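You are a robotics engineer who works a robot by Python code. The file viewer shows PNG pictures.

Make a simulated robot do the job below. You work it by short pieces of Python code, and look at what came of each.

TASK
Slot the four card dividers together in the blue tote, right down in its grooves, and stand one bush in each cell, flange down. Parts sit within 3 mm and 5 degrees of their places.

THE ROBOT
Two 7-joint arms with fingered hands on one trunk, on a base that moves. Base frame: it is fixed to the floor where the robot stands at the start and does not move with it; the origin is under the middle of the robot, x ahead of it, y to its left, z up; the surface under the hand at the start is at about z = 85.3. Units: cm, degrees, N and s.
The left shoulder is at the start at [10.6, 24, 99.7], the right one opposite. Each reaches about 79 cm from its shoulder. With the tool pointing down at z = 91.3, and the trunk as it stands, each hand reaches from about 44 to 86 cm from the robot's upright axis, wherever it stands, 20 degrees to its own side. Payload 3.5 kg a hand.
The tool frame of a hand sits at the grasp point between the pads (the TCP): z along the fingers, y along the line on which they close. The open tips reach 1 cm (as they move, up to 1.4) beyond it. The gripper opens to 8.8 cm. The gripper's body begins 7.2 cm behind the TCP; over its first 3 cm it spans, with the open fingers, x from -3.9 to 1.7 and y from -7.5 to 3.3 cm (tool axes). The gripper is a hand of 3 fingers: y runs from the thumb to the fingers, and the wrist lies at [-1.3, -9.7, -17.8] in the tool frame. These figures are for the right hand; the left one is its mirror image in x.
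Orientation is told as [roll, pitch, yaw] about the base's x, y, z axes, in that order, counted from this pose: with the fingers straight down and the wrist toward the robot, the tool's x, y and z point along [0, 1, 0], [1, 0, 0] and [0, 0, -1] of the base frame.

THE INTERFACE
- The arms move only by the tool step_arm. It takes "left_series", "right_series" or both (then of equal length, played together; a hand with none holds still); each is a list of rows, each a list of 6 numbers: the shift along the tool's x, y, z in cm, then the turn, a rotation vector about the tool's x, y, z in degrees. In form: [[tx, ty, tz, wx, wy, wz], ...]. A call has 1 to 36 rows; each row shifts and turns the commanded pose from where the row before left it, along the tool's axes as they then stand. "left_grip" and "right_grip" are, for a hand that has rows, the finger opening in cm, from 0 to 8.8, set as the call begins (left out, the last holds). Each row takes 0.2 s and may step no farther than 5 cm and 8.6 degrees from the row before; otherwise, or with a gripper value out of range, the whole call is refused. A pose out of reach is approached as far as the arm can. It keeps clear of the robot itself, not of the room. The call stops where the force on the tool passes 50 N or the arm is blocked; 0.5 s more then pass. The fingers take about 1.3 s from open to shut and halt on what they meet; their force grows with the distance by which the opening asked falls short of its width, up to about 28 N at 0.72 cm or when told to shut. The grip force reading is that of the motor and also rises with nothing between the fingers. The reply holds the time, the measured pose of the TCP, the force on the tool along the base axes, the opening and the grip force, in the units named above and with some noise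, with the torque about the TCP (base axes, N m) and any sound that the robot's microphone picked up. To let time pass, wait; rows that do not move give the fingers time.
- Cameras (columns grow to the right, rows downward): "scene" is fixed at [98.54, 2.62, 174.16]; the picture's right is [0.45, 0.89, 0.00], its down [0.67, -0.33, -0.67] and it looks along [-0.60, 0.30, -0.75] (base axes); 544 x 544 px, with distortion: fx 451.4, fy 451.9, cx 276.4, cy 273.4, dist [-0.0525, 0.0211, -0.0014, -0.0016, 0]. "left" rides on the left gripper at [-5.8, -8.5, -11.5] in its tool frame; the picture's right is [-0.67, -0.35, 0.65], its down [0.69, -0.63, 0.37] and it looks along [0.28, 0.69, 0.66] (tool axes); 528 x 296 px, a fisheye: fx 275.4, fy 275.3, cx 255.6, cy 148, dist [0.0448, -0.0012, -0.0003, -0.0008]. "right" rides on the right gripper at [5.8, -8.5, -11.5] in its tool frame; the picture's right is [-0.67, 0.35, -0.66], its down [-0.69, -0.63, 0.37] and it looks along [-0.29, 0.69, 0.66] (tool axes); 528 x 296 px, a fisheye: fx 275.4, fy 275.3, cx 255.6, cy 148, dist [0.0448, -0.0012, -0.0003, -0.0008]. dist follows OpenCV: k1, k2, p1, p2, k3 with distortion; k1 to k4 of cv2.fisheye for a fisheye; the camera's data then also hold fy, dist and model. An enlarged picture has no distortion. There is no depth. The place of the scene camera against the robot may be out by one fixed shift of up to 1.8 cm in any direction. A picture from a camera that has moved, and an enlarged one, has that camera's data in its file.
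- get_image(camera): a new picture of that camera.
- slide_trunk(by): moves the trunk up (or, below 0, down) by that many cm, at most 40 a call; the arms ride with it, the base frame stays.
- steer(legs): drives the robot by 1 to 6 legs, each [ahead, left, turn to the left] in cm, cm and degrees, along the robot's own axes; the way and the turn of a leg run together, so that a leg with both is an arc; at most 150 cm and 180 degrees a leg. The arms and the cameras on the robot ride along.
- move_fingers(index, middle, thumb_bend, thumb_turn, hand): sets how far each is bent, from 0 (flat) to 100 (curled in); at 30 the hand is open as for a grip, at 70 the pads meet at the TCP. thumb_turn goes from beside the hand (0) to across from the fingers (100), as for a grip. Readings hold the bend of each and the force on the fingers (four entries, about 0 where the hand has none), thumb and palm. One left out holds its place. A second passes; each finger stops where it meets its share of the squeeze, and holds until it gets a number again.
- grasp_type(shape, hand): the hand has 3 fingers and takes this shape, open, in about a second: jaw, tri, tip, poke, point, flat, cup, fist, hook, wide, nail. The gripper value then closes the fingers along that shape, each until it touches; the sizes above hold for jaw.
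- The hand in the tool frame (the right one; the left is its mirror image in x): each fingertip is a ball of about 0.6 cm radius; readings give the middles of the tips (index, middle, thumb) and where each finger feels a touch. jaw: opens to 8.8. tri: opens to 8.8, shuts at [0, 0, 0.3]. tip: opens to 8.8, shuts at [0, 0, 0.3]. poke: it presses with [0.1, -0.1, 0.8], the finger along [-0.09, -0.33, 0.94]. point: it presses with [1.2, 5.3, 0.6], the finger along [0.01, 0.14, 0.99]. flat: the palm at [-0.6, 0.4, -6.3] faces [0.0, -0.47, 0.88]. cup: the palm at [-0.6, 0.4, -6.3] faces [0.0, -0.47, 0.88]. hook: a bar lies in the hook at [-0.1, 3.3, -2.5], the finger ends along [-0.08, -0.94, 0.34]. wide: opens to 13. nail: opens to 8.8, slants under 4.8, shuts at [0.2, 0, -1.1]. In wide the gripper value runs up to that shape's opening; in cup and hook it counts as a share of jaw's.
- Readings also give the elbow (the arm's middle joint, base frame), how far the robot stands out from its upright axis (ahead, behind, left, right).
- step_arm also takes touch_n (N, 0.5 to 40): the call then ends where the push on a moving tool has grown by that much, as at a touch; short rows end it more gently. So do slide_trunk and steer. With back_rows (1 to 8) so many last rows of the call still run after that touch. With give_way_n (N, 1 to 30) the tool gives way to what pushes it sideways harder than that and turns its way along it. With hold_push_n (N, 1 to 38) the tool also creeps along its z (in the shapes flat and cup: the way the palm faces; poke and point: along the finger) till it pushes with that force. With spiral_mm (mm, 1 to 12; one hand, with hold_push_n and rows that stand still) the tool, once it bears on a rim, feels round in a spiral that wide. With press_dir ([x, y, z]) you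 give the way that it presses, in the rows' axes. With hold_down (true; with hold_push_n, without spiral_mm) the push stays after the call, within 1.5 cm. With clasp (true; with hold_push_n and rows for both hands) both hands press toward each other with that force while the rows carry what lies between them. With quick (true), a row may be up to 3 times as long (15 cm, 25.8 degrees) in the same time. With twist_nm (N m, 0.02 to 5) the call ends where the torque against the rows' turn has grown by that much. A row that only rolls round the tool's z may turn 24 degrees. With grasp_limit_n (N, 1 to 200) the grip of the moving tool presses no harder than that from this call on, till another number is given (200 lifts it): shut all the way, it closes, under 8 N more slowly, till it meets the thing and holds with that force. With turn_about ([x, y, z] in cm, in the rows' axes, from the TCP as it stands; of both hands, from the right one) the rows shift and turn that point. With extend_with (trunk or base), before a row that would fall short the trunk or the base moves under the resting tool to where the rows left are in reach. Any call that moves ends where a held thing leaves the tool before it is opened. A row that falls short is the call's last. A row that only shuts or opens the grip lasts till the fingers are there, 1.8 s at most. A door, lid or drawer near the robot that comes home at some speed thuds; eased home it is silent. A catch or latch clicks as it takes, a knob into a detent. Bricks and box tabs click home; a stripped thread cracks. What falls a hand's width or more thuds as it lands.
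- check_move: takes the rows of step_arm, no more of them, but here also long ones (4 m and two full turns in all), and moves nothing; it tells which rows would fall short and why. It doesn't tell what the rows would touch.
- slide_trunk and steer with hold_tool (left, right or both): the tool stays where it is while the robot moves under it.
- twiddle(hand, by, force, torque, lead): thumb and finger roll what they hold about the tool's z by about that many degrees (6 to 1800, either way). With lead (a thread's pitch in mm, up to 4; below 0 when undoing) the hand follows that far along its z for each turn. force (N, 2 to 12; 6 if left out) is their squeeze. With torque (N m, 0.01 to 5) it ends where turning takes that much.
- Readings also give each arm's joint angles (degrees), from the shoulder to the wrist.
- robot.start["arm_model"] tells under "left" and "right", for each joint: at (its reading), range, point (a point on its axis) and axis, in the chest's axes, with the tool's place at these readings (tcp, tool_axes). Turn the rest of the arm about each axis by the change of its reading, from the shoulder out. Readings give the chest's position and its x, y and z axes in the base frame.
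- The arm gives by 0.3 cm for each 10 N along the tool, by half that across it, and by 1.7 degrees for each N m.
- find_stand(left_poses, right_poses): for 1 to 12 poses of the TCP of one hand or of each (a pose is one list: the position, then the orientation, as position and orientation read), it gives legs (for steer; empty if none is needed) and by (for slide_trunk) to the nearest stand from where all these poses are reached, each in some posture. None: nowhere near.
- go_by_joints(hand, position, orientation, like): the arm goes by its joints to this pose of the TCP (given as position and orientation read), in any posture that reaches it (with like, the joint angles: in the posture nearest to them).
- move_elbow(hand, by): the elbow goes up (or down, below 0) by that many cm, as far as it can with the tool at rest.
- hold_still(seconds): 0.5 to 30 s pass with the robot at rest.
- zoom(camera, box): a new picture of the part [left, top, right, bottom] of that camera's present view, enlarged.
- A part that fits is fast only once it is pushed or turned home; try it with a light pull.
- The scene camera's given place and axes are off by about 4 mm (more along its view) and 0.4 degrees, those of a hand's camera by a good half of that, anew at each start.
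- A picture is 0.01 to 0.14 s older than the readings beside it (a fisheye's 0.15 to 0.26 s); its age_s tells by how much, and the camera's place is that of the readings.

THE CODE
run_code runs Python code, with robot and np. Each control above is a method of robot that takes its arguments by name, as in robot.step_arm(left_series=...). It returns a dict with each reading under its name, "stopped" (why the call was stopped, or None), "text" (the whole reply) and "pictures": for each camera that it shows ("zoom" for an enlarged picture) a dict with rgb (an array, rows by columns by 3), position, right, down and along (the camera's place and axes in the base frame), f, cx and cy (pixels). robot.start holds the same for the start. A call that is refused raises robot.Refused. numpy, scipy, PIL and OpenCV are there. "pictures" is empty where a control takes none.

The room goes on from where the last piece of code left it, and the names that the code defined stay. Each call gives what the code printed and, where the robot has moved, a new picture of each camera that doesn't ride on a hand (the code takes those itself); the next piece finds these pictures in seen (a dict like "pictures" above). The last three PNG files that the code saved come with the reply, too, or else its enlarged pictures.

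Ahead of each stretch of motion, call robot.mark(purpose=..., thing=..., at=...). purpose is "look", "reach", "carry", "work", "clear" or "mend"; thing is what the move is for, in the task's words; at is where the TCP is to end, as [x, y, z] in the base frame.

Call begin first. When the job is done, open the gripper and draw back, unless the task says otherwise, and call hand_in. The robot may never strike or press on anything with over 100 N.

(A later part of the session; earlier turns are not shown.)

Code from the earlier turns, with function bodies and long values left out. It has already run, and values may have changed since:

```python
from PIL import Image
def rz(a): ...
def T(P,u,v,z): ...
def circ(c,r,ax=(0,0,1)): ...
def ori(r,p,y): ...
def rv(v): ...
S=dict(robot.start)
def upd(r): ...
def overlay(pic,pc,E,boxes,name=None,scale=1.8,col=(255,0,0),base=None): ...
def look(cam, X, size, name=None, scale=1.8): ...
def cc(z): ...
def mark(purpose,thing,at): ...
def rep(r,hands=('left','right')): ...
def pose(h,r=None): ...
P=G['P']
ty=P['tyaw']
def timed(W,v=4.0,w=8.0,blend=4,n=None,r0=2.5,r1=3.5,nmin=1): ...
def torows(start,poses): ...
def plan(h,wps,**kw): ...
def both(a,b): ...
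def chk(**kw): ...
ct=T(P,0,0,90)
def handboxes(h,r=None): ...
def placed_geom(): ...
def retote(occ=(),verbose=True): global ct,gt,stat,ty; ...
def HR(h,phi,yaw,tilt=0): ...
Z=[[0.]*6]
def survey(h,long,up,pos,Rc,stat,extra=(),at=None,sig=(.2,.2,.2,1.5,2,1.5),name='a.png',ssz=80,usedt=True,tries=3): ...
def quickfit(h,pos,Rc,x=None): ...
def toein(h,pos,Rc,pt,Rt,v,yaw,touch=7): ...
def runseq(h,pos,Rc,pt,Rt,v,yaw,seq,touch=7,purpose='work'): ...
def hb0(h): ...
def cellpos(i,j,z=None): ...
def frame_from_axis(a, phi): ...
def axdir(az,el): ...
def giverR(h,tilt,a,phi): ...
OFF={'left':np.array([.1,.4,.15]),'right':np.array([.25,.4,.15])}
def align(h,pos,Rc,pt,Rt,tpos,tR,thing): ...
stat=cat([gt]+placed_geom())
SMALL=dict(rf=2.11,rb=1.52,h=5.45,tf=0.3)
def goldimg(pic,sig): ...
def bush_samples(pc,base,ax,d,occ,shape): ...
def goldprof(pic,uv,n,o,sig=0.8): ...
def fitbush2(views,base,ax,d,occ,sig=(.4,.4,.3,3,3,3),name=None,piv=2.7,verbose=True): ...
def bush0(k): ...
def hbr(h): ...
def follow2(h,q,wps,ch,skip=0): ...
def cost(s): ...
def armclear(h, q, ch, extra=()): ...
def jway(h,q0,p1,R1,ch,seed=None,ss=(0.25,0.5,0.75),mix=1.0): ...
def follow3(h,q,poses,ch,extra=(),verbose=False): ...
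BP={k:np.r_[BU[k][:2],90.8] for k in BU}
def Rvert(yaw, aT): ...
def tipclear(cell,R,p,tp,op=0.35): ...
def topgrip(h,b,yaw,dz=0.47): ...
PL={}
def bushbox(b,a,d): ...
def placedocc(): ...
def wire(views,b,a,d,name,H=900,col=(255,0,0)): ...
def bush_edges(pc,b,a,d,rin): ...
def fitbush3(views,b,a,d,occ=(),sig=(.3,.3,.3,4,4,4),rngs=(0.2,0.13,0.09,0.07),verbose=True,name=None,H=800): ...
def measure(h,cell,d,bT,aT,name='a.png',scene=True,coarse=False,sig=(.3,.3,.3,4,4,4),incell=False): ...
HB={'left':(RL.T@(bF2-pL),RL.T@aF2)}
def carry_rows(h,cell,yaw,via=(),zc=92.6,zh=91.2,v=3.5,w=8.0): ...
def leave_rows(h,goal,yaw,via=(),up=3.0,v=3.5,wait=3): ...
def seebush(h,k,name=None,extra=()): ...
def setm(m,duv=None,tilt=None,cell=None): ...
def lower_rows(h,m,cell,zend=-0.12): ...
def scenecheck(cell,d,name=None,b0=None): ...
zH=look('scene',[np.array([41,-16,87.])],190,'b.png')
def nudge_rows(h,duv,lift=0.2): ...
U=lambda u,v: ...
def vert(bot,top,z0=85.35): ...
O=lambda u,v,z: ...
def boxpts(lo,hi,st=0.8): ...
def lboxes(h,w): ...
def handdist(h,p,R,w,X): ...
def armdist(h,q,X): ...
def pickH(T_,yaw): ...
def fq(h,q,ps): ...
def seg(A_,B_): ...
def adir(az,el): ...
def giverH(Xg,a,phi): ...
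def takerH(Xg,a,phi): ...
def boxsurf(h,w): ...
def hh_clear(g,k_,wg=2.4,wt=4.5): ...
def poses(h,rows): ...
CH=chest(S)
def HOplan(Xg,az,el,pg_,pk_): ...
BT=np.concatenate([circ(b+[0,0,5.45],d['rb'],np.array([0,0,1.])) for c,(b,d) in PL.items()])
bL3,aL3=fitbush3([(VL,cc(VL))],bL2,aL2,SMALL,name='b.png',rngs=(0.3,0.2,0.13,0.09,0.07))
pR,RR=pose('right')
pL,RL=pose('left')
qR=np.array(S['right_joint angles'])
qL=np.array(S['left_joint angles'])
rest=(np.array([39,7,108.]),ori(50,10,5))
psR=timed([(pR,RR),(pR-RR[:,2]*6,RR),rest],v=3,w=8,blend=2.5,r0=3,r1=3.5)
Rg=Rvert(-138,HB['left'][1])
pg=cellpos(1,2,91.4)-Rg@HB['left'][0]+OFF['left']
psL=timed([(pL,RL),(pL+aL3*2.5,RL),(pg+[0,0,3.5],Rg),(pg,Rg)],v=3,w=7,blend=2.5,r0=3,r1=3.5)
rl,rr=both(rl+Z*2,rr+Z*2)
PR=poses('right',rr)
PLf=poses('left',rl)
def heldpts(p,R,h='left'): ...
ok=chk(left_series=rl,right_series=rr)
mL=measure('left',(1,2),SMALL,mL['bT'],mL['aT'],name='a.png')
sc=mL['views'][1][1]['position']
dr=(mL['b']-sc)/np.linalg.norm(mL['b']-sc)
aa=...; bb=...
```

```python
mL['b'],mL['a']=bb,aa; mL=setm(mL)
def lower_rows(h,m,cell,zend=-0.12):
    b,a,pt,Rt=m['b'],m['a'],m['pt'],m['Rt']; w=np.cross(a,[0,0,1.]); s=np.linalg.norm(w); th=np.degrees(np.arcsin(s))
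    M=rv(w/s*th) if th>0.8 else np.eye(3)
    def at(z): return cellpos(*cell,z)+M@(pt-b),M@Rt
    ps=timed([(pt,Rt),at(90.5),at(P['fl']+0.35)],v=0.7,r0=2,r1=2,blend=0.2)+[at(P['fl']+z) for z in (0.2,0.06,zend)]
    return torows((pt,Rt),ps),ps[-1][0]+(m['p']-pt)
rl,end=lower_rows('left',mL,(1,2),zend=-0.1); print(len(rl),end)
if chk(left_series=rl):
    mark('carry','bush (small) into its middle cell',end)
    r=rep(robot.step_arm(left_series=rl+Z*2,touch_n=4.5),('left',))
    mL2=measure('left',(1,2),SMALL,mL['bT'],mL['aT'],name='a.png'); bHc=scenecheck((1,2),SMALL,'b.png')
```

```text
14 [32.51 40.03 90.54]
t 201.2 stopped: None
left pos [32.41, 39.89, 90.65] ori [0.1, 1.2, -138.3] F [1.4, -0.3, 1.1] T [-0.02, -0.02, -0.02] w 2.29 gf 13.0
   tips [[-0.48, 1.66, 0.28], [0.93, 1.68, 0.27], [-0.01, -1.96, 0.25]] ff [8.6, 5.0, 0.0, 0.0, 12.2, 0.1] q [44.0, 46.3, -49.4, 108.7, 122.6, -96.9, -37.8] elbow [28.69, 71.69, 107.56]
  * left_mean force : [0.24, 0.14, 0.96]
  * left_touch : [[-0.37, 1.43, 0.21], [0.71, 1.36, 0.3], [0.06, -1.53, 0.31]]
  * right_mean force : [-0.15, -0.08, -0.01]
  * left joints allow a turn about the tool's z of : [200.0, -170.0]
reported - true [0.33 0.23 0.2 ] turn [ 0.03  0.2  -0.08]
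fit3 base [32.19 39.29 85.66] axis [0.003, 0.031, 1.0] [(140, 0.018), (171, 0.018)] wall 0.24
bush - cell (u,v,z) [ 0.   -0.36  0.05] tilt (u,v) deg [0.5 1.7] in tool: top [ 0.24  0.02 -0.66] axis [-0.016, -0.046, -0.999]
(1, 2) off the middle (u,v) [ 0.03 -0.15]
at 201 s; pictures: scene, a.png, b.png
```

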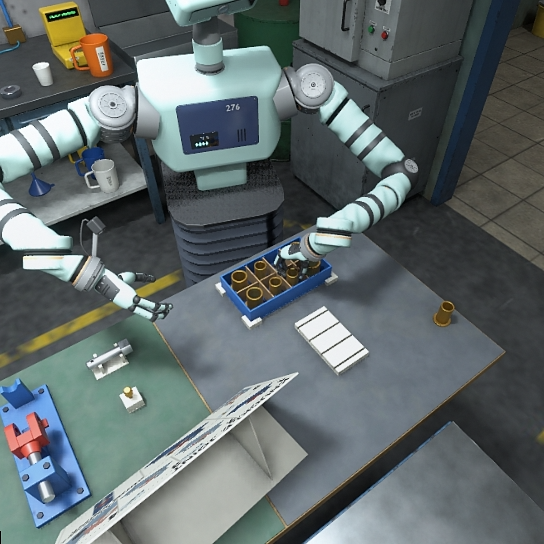

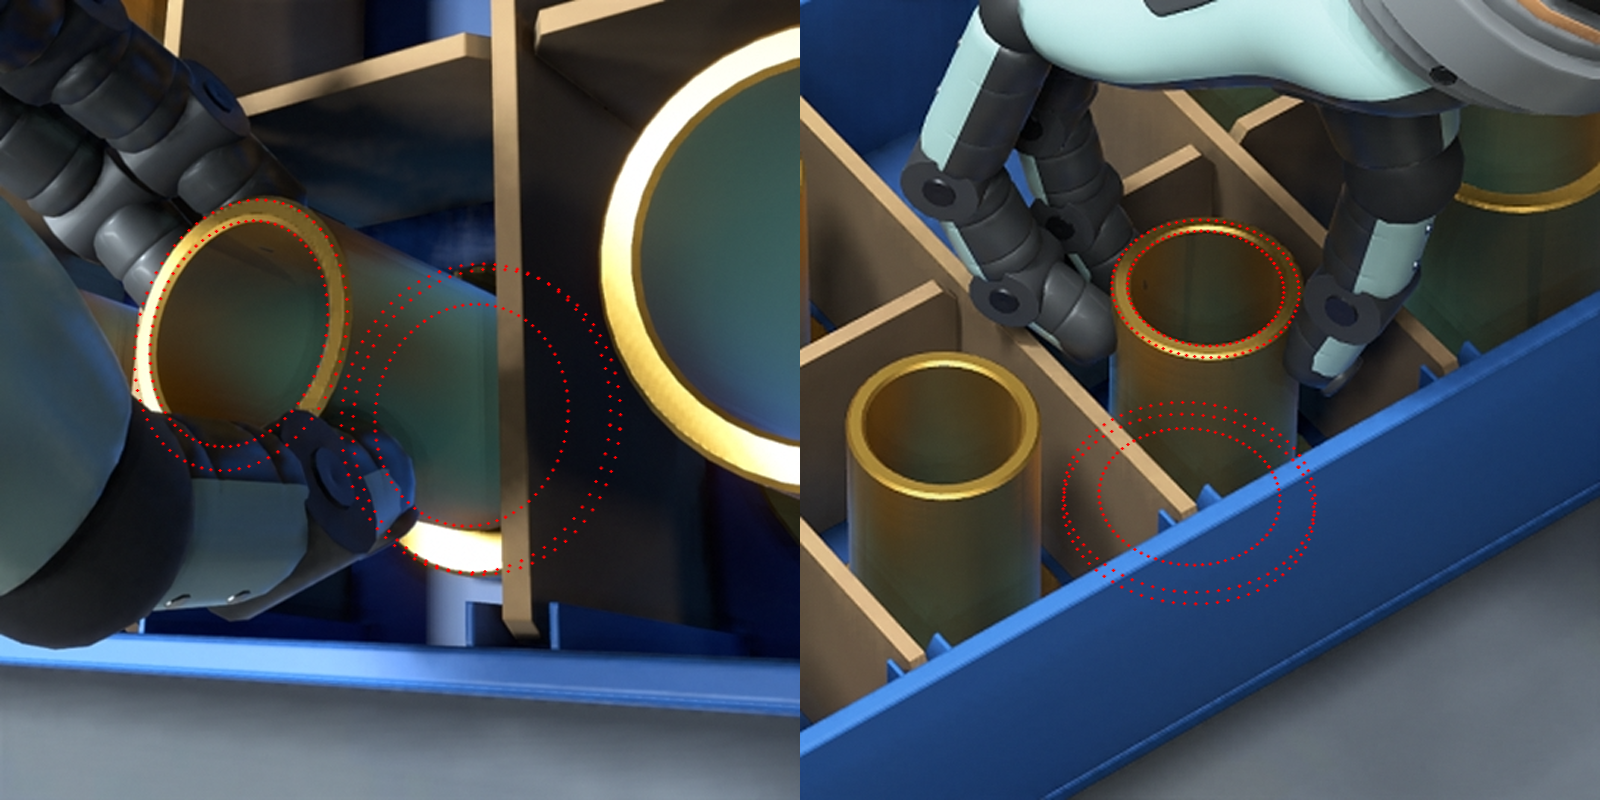

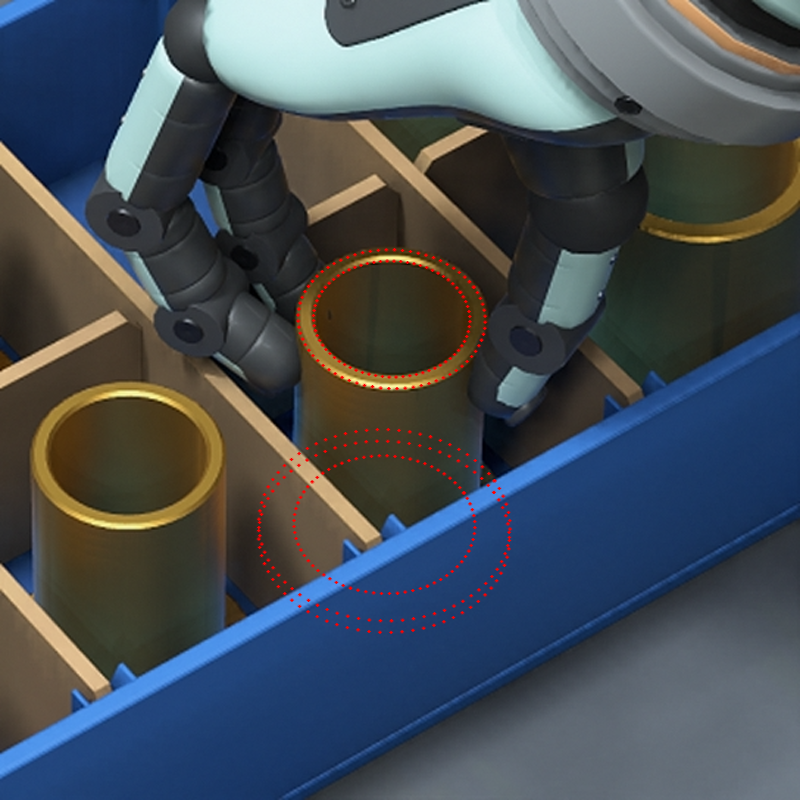

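```python
PL[(1,2)]=(bHc,SMALL)
OFF['left']=np.array([0.1,0.2,0.28]); pD=BP['D']+[0,0,3.2]+OFF['left']
rl=leave_rows('left',pD,-68,v=4)+Z*2; print(len(rl))
if chk(left_series=rl):
    mark('reach','bush (small, last)',pD)
    r=rep(robot.step_arm(left_series=rl,left_grip=3.4),('left',))
    bD,aD=seebush('left','D','b.png'); PL[(1,2)]=(scenecheck((1,2),SMALL,'a.png'),SMALL)
```

```text
left {'m': 34, 'clear': 14.0, 'e': 0.0, 'jump': 7, 'tot': 60, 'n': 14, 'q': [43.0, 63.0, -30.0, 58.0, 128.0, -85.0, -41.0]}
19
t 206.6 stopped: None
left pos [58.21, 67.41, 94.12] ori [0.1, -0.6, -68.0] F [-0.6, -0.2, 0.1] T [-0.02, 0.0, -0.01] w 3.27 gf 0.0
   tips [[-0.54, 2.34, 0.39], [0.89, 2.29, 0.34], [0.0, -2.38, 0.29]] ff [0.1, 0.0, 0.0, 0.0, 0.0, 0.0] q [42.0, 63.0, -28.5, 60.1, 127.2, -84.0, -41.0] elbow [26.79, 78.57, 113.46]
  * left_mean force : [0.2, -0.07, 0.08]
  * right_mean force : [-0.3, -0.15, 0.09]
  * left joints allow a turn about the tool's z of : [30.0, -150.0]
bush base [58.14 67.33 85.86] axis [-0.001, -0.0, 1.0] match [(92, 0.91)] sd [0.03 0.02 0.07 0.23 0.25]
fit3 base [58.19 67.31 85.76] axis [-0.001, 0.0, 1.0] [(311, 0.012)] wall 0.22
D seen - expected [ 0.03 -0.18  0.12]
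(1, 2) off the middle (u,v) [ 0.01 -0.15]
at 207 s; pictures: scene, b.png, a.png
```

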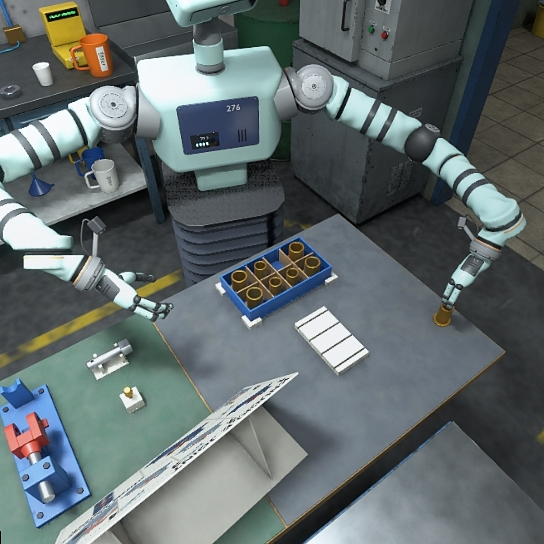

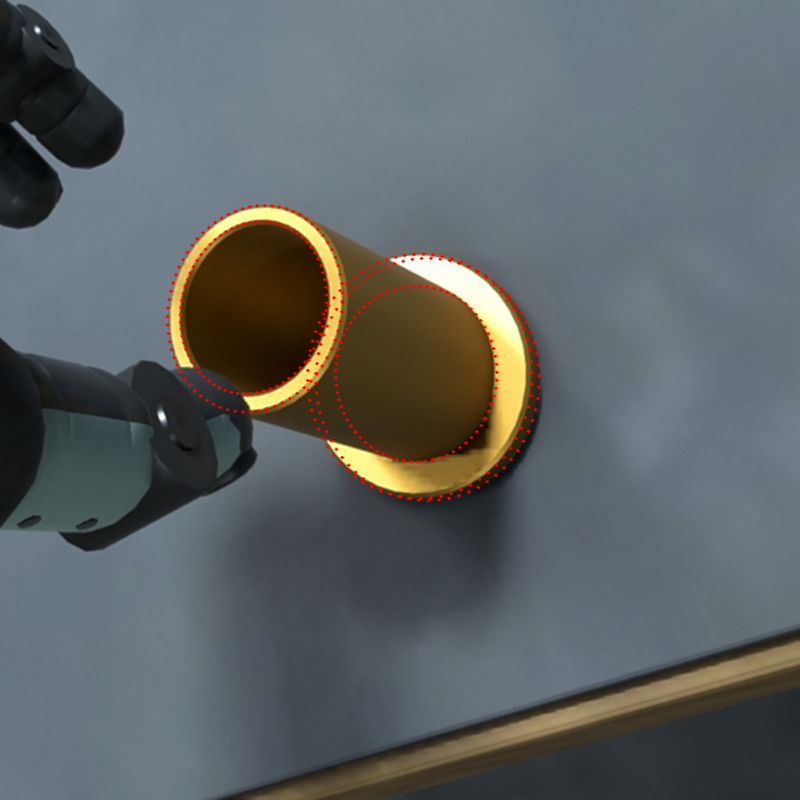

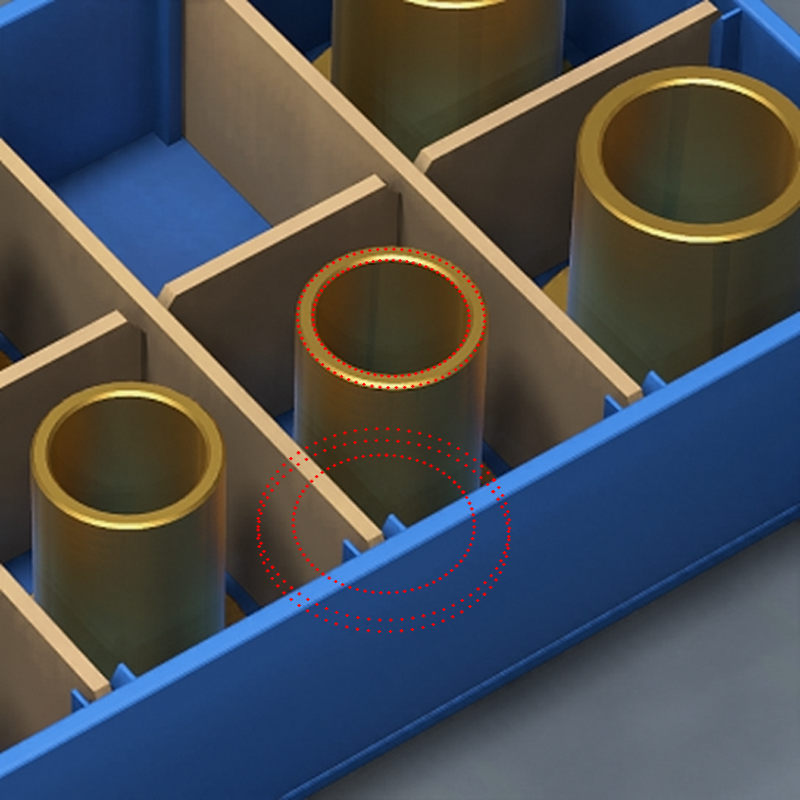

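```python
pd_,Rd_=topgrip('left',bD-[0,0,0.04],-68,dz=0.42)
rl=Z*1+plan('left',[(pd_,Rd_)],v=0.8,nmin=7)+Z*2
mark('reach','bush (small, last)',pd_)
r=rep(robot.step_arm(left_series=rl,left_grip=4.5),('left',))
bD2,_=seebush('left','D','b.png'); p,R=pose('left'); tt=R.T@(bD2+[0,0,5.45]-p); print('D top in tool',tt)
if np.abs(tt-[0.15,-0.05,-0.45]).max()<0.35:
    sh=np.array([tt[0]-0.15,tt[1]+0.05,0])*0.8
    HB['left']=(R.T@(bD2-p)-sh,R.T@np.array([0,0,1.])); OFF['left']=np.array([0.42,0.25,0.27])
    rl,pg=carry_rows('left',(-1,2),-140,zc=92.8,zh=91.3,v=3.6); rl=[list(map(float,np.r_[sh,0,0,0]))]+Z*5+rl+Z*2
    if chk(left_series=rl):
        mark('carry','bush (small) to the last cell',pg)
        r=rep(robot.step_arm(left_series=rl,left_grip=0,grasp_limit_n=11),('left',))
        mL=measure('left',(-1,2),SMALL,*HB['left'],name='a.png',coarse=True)
```

```text
t 209.3 stopped: None
left pos [57.86, 67.26, 90.71] ori [0.1, 0.3, -68.1] F [0.2, -0.3, -0.5] T [-0.01, 0.03, 0.04] w 4.24 gf 0.0
   tips [[-0.45, 2.75, 0.37], [0.86, 2.68, 0.3], [0.01, -2.79, 0.33]] ff [0.0, 0.0, 0.0, 0.1, 0.0, 0.1] q [40.4, 60.1, -28.7, 57.5, 124.6, -81.8, -44.4] elbow [26.73, 78.0, 111.86]
  * left_mean force : [0.58, 0.26, -0.2]
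  * right_mean force : [0.06, 0.46, 0.29]
  * left joints allow a turn about the tool's z of : [30.0, -160.0]
bush base [58.06 67.39 85.75] axis [-0.001, 0.001, 1.0] match [(69, 0.94)] sd [0.03 0.03 0.08 0.22 0.25]
fit3 base [58.11 67.37 85.66] axis [-0.001, 0.001, 1.0] [(316, 0.012)] wall 0.22
D seen - expected [-0.04 -0.12  0.02]
D top in tool [ 0.28 -0.01 -0.4 ]
left {'m': 19, 'clear': 18.9, 'e': 0.0, 'jump': 8, 'tot': 78, 'n': 18, 'q': [47.0, 49.0, -49.0, 125.0, 125.0, -96.0, -24.0]}
t 215.4 stopped: None
left pos [26.17, 39.03, 96.81] ori [-0.2, 0.1, -139.5] F [0.2, 0.3, -2.0] T [-0.01, 0.02, -0.01] w 2.37 gf 10.5
   tips [[-0.56, 1.82, 0.28], [0.86, 1.78, 0.29], [-0.02, -1.88, 0.26]] ff [6.7, 4.2, 0.0, 0.0, 10.2, 0.0] q [47.8, 49.4, -49.2, 124.8, 125.5, -95.2, -23.7] elbow [29.92, 72.33, 109.91]
  * left_mean force : [-0.31, 0.0, -1.56]
  * left_touch : [[-0.37, 1.51, 0.28], [0.71, 1.55, 0.32], [0.12, -1.37, 0.19]]
  * right_mean force : [-0.02, -0.11, -0.11]
  * left joints allow a turn about the tool's z of : [200.0, -50.0]
reported - true [0.51 0.24 0.36] turn [ 0.1   0.44 -0.14]
bush base [25.92 38.52 91.4 ] axis [-0.014, -0.003, 1.0] match [(78, 0.67), (97, 0.61)] sd [0.01 0.01 0.02 0.34 0.23]
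fit3 base [25.86 38.51 91.35] axis [0.014, -0.004, 1.0] [(234, 0.023), (341, 0.029)] wall 0.26
bush - cell (u,v,z) [ 0.3  -0.2   5.74] tilt (u,v) deg [ 0.7 -0.4] in tool: top [ 0.41 -0.01 -0.35] axis [0.015, -0.014, -1.0]
at 215 s; pictures: scene, b.png, a.png
```

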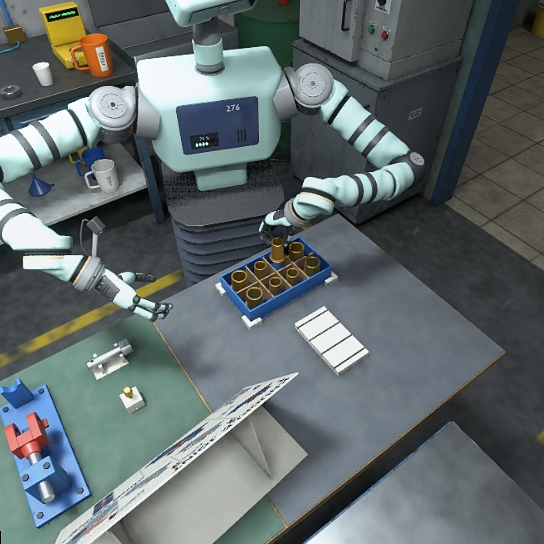

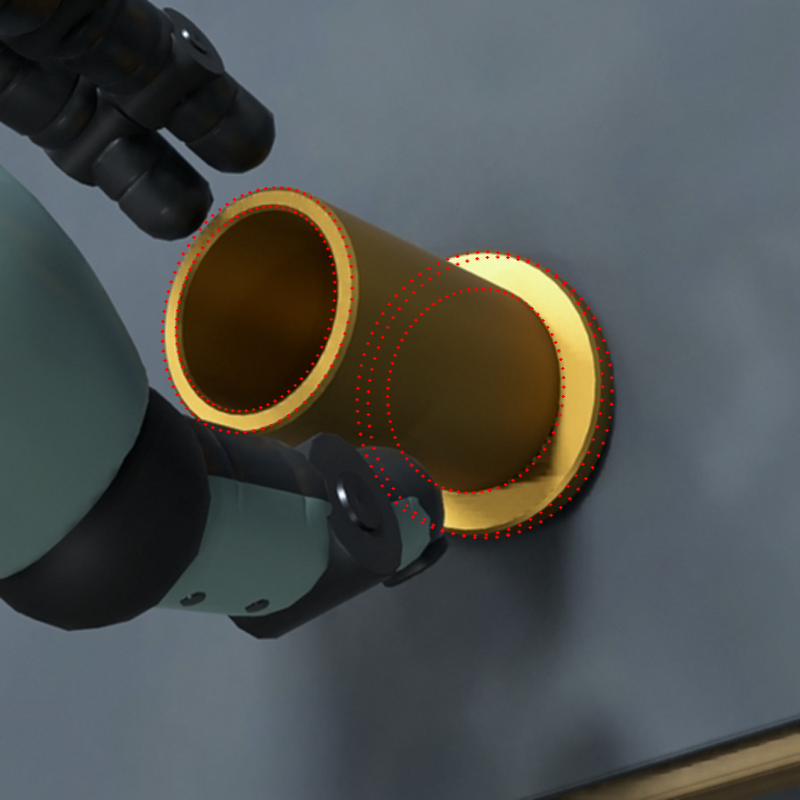

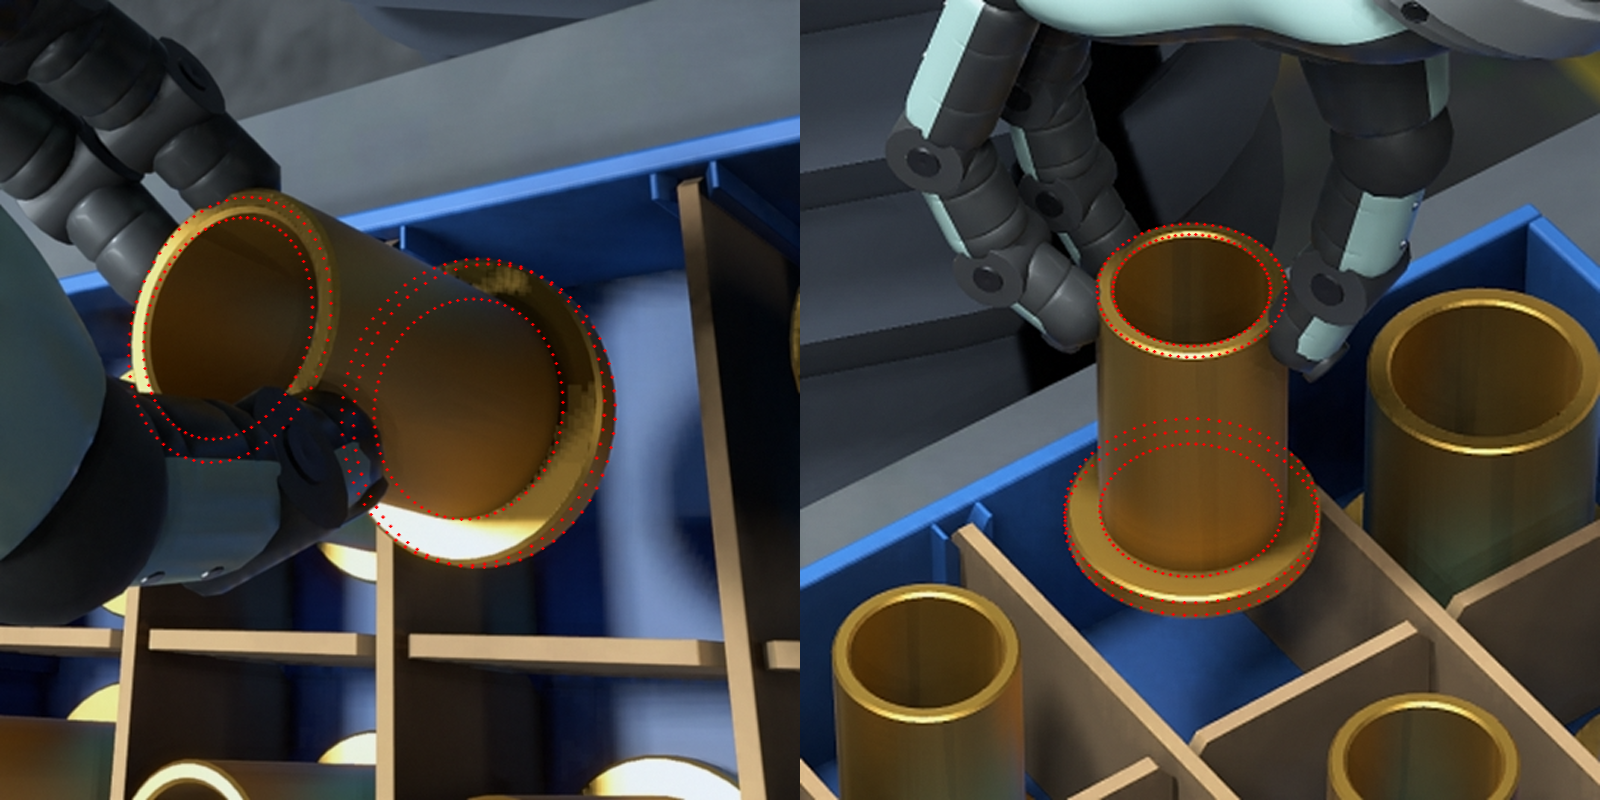

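```python
mL=setm(mL,(0.25,-0.16),(0.3,-0.2),(-1,2))
rl,end=lower_rows('left',mL,(-1,2),zend=-0.1); print(len(rl),end)
if chk(left_series=rl):
    mark('carry','bush (small) into the last cell',end)
    r=rep(robot.step_arm(left_series=rl+Z*2,touch_n=4.5),('left',))
    mL2=measure('left',(-1,2),SMALL,mL['bT'],mL['aT'],name='a.png',sig=(.3,.3,.2,1,1,1)); bDc=scenecheck((-1,2),SMALL,'b.png')
```

```text
13 [25.9  39.15 90.97]
t 219.3 stopped: stopped in row 15 (left hand): the force on the tool changed by as much as was asked; the commanded pose now lies on the row's line, as far along as the tool got
left pos [25.82, 39.12, 91.14] ori [-0.1, 0.0, -140.0] F [0.4, 0.1, -0.8] T [0.0, 0.0, -0.03] w 2.38 gf 11.0
   tips [[-0.56, 1.82, 0.28], [0.86, 1.78, 0.29], [-0.02, -1.88, 0.26]] ff [7.0, 4.3, 0.1, 0.0, 10.8, 0.0] q [40.3, 46.2, -51.0, 120.9, 117.6, -94.7, -30.0] elbow [27.17, 72.49, 106.1]
  * left_mean force : [0.38, 1.09, 3.15]
  * left_touch : [[-0.4, 1.46, 0.33], [0.71, 1.5, 0.27], [0.08, -1.39, 0.22]]
  * right_mean force : [-0.09, 0.13, 0.0]
  * left joints allow a turn about the tool's z of : [210.0, -80.0]
  * stopped in row 15 (left hand) : the force on the tool changed by as much as was asked; the commanded pose now lies on the row's line, as far along as the tool got
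reported - true [0.46 0.27 0.28] turn [ 0.25  0.4  -0.17]
fit3 base [25.55 38.77 85.6 ] axis [-0.006, -0.009, 1.0] [(132, 0.018), (199, 0.018)] wall 0.25
bush - cell (u,v,z) [ 0.04  0.1  -0.01] tilt (u,v) deg [-0.4 -0.4] in tool: top [ 0.2  -0.03 -0.19] axis [0.009, 0.007, -1.0]
(-1, 2) off the middle (u,v) [0.02 0.06]
at 219 s; pictures: scene, a.png, b.png
```

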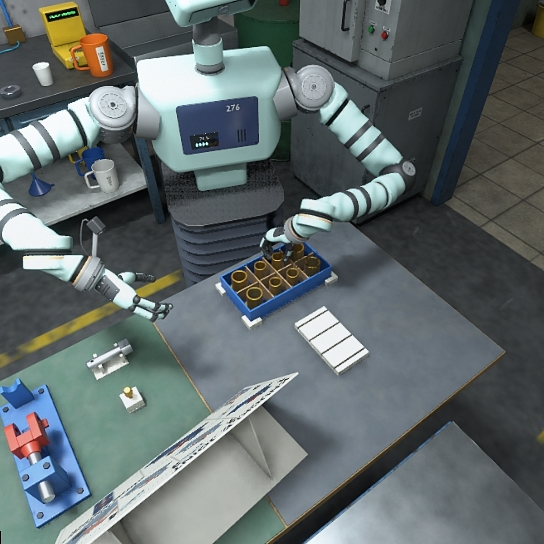

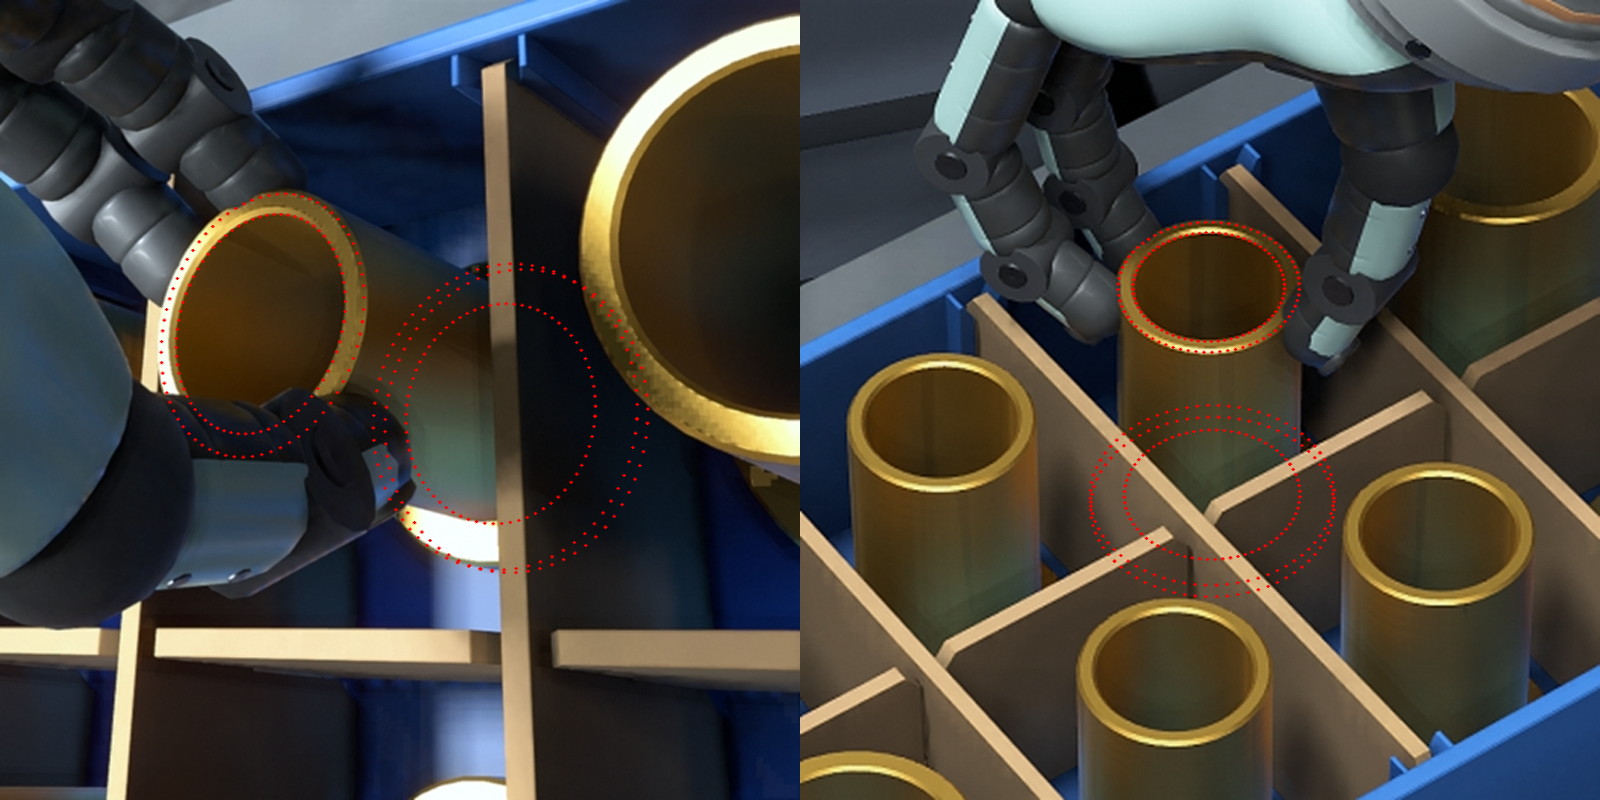

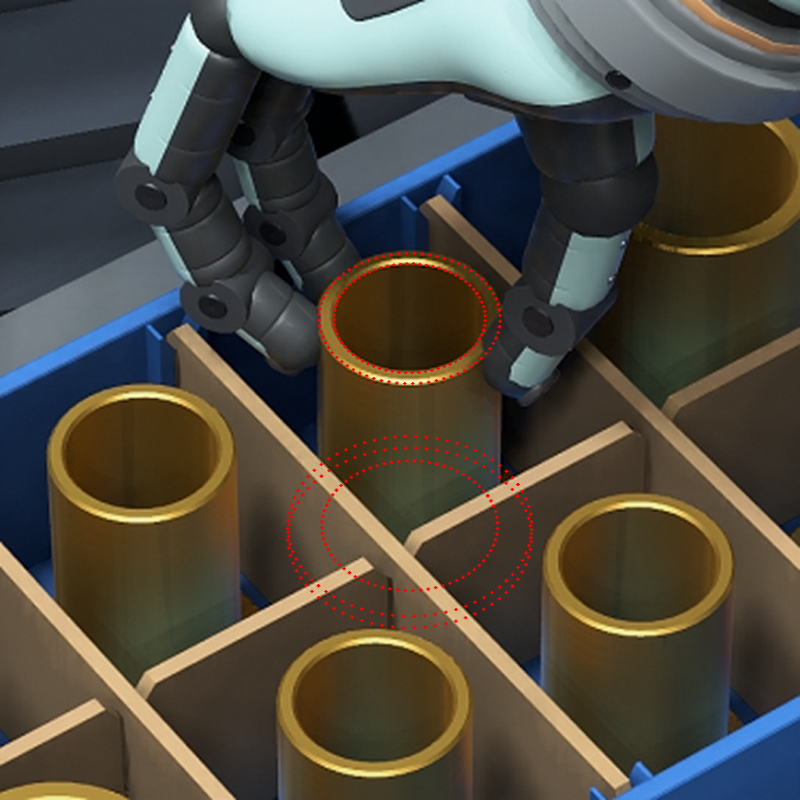

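```python
PL[(-1,2)]=(bDc,SMALL)
p,R=pose('left'); restL=(np.array([37,58,107.]),ori(0,0,-122))
ps=timed([(p,R),(p+[0,0,5],R),restL],v=3.2,w=8,blend=2,r0=3,r1=3.5); print(follow3('left',np.array(S['left_joint angles']),ps,CH)[0],[round(x[0][2],1) for x in ps])
rows=torows((p,R),ps); k=next(i for i,x in enumerate(ps) if x[0][2]>p[2]+3.5)+1
if chk(left_series=rows):
    mark('clear','tote with dividers and bushes',restL[0])
    r=upd(robot.step_arm(left_series=Z*3+rows[:k],left_grip=3.5))
    r=rep(robot.step_arm(left_series=rows[k:]+Z*2,left_grip=7.5))
    retote(handboxes('left')+placedocc())
    for c,(b,d) in list(PL.items()): PL[c]=(scenecheck(c,d),d)
    zs=look('scene',[T(P,0,0,88.5)],130,'a.png'); V=look('left',[ct+OFF['left']],230,'b.png')
```

```text
{'m': 5, 'clear': 14.0, 'e': 0.0, 'jump': 5, 'tot': 44, 'n': 13, 'q': [39.0, 85.0, -28.0, 111.0, 159.0, -104.0, -42.0]} [np.float64(91.7), np.float64(93.3), np.float64(95.7), np.float64(97.5), np.float64(98.8), np.float64(100.1), np.float64(101.4), np.float64(102.6), np.float64(103.9), np.float64(105.2), np.float64(106.2), np.float64(106.8), np.float64(107.0)]
t 225.1 stopped: None
left pos [36.9, 58.04, 106.98] ori [0.1, 0.0, -122.1] F [0.0, 0.1, 0.1] T [-0.01, -0.02, 0.02] w 7.61 gf 0.1
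   tips [[-0.56, 4.48, 0.43], [0.92, 4.35, 0.28], [0.1, -4.46, 0.24]] ff [0.0, 0.1, 0.0, 0.1, 0.1, 0.0] q [39.4, 85.9, -28.2, 111.9, 159.0, -102.5, -42.7] elbow [21.44, 84.77, 122.41]
right pos [38.82, 7.29, 108.02] ori [49.8, 9.7, 4.8] F [0.2, 0.7, -0.3] T [-0.01, 0.01, 0.03] w 6.0 gf 0.0
   tips [[0.5, 3.5, 0.46], [-0.89, 3.46, 0.33], [-0.02, -3.69, 0.22]] ff [0.0, 0.1, 0.1, 0.0, 0.0, 0.1] q [57.3, 79.0, -54.1, 103.3, 137.5, -51.0, 38.1] elbow [5.12, -17.26, 122.03]
  * left_mean force : [-0.13, -0.03, 0.26]
  * right_mean force : [0.19, -0.12, 0.31]
  * left joints allow a turn about the tool's z of : [10.0, -80.0]
fit [-0.   -0.02 -0.   -0.   -0.    0.01] sd [0.01 0.01 0.   0.01 0.01 0.03] n/med [(787, 0.25)]
(1, 0) off the middle (u,v) [ 0.04 -0.06]
(1, 3) off the middle (u,v) [0.04 0.04]
(-1, 0) off the middle (u,v) [-0.07 -0.08]
(-1, 3) off the middle (u,v) [ 0.05 -0.02]
(-1, 1) off the middle (u,v) [-0.02 -0.  ]
(1, 1) off the middle (u,v) [-0.03 -0.02]
(1, 2) off the middle (u,v) [ 0.04 -0.12]
(-1, 2) off the middle (u,v) [0.02 0.08]
at 225 s; pictures: scene, a.png, b.png
```

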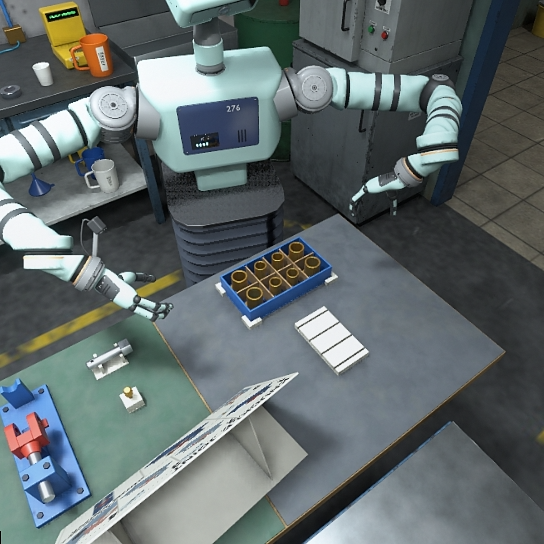

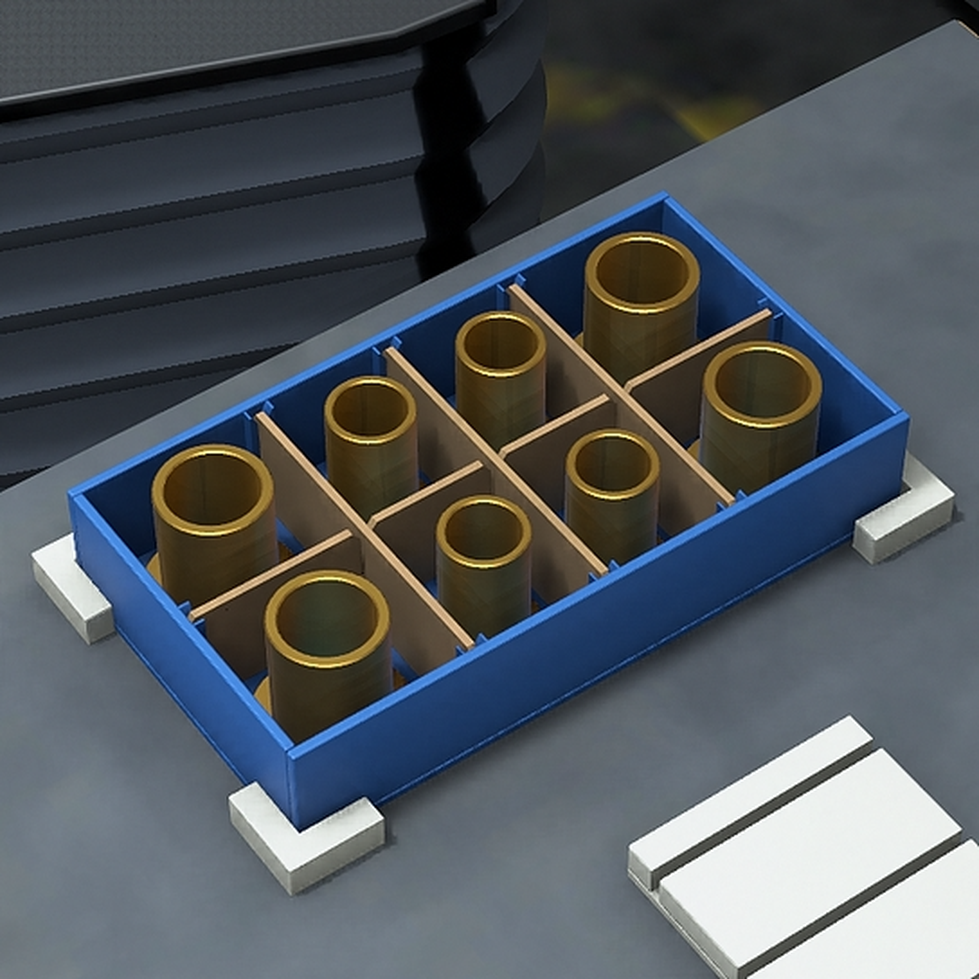

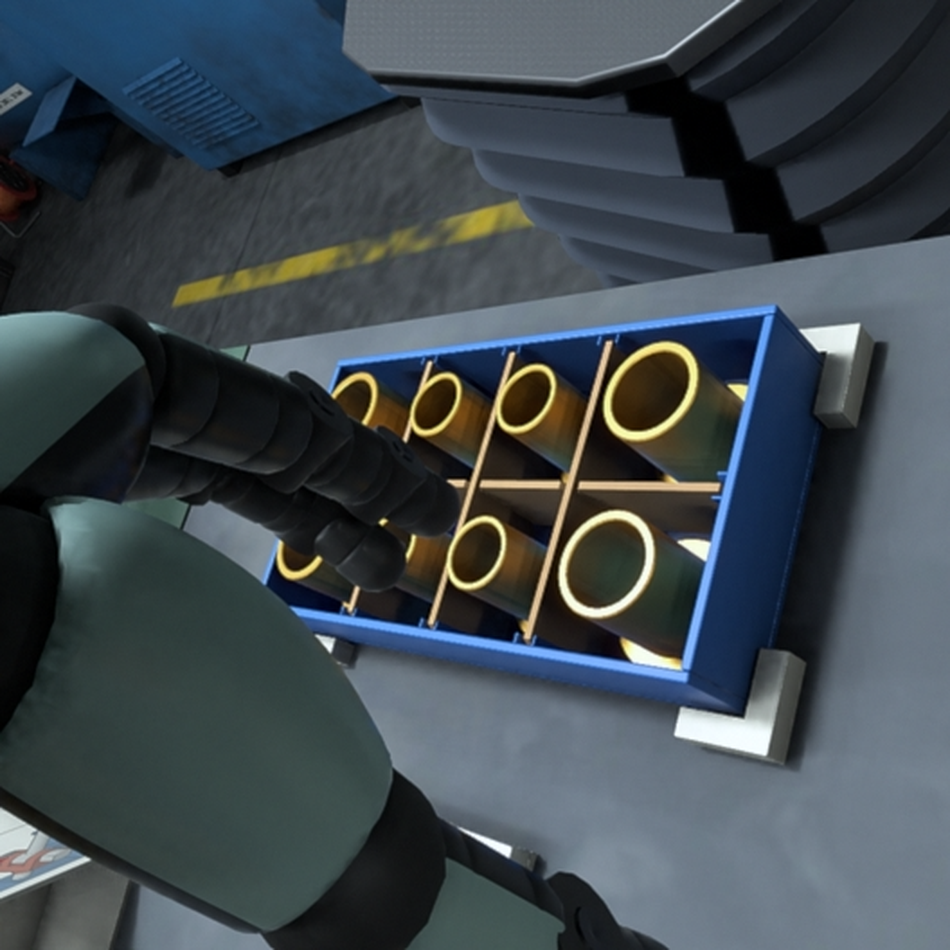

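```python
zs=look('scene',[T(P,0,0,88.5)],130); overlay(zs,cc(zs),stat[0],list(stat[1])+placedocc(),'a.png',scale=2.2)
z2=look('scene',[np.array([41,-16,87.])],190)
Image.fromarray(np.concatenate([zH['rgb'],z2['rgb']],1)).resize((1632,816)).save('b.png')
```

```text
at 225 s; pictures: a.png, b.png
```

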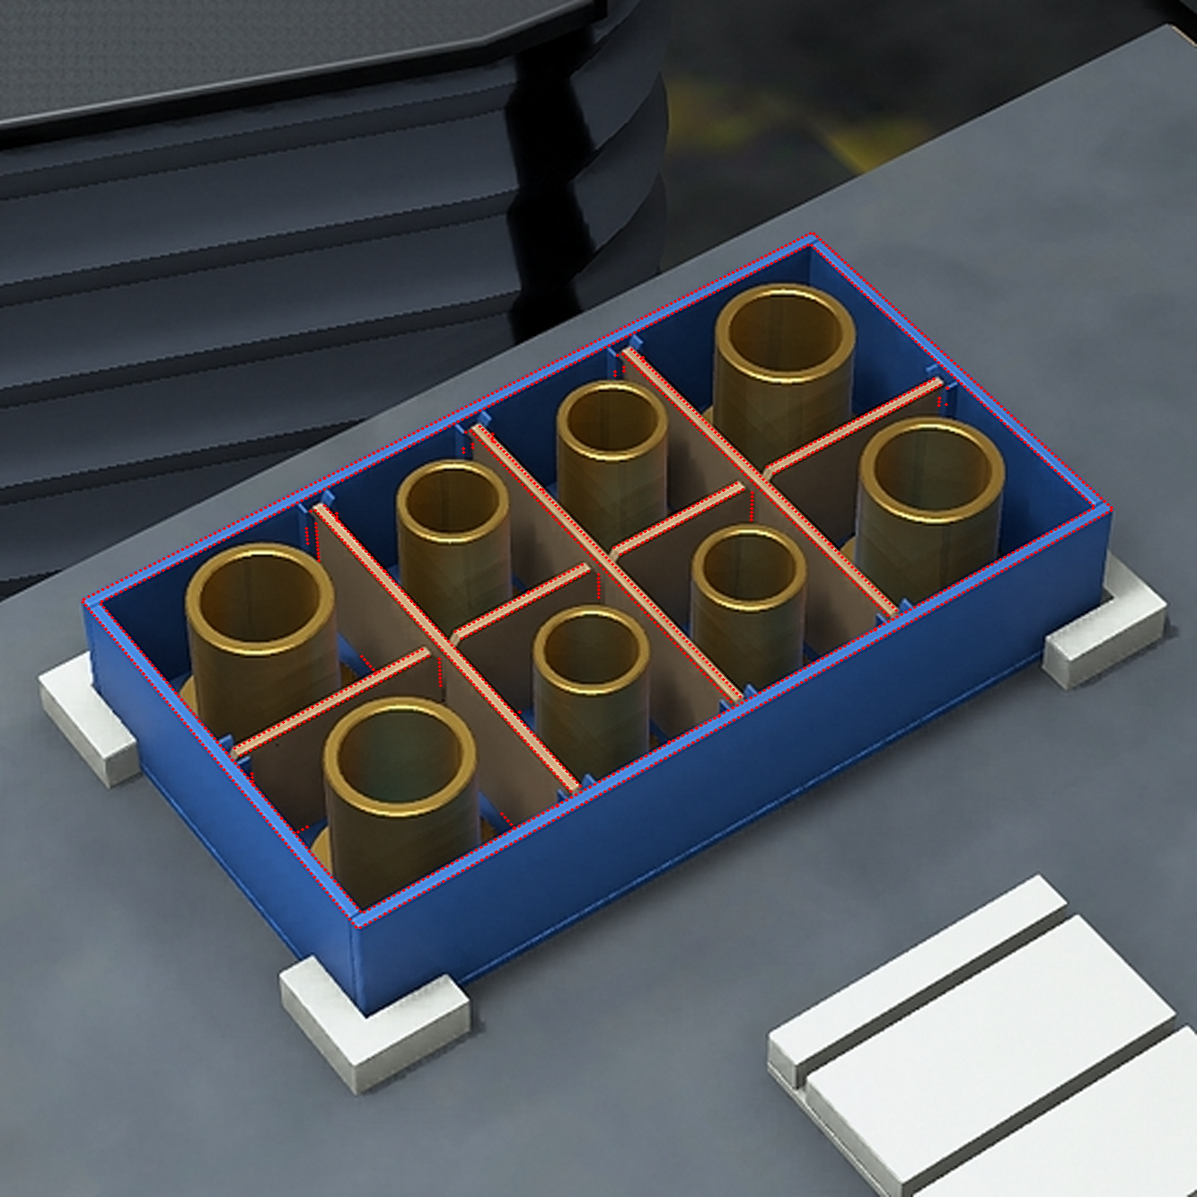

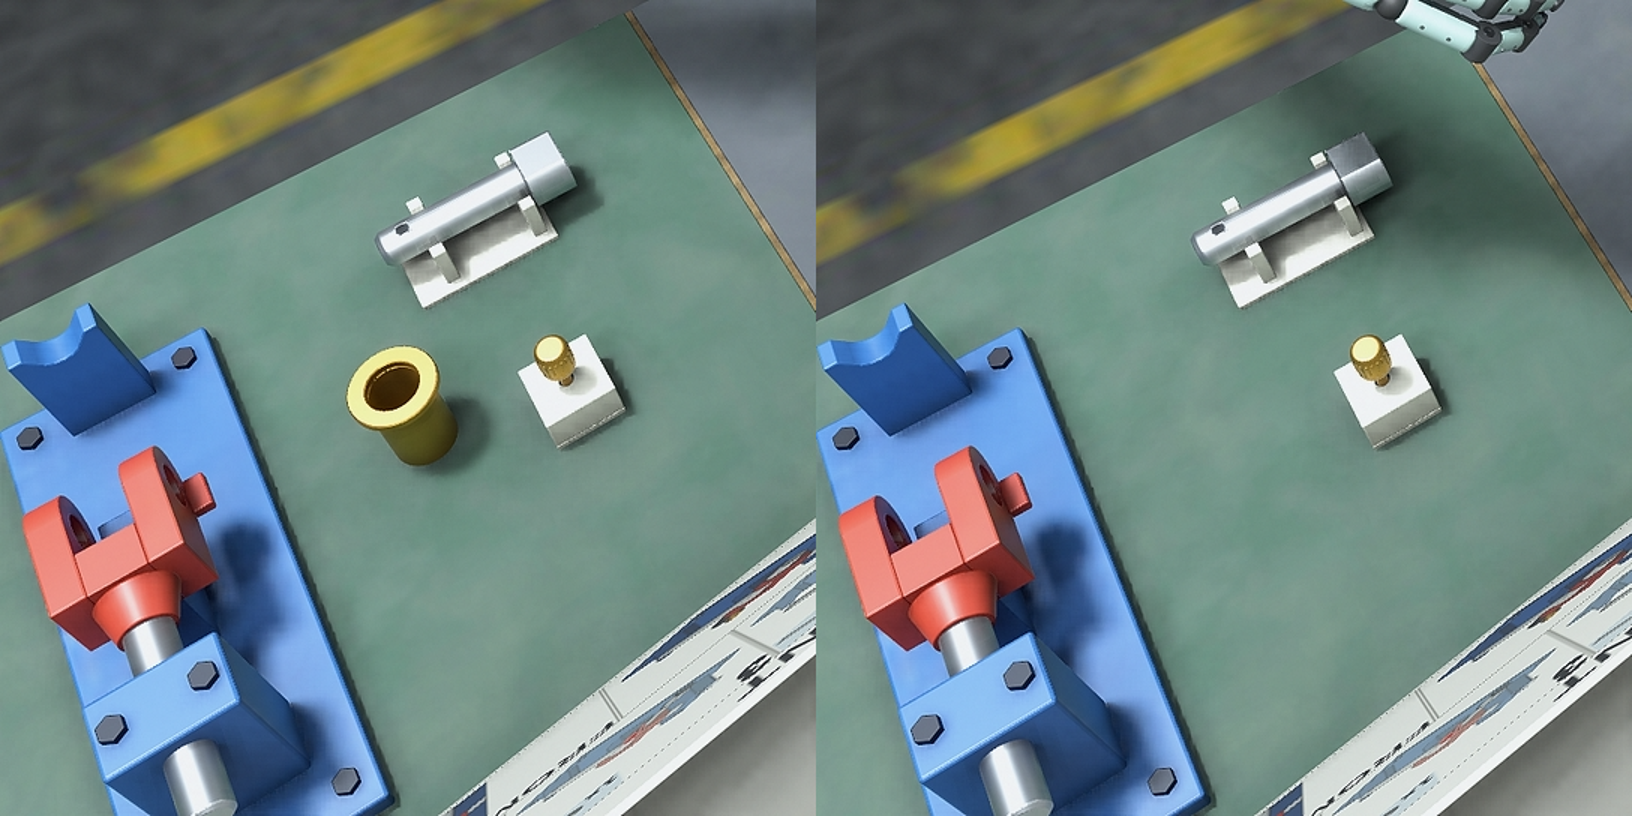

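Request:
hand_in()

```text
Handed in.
```

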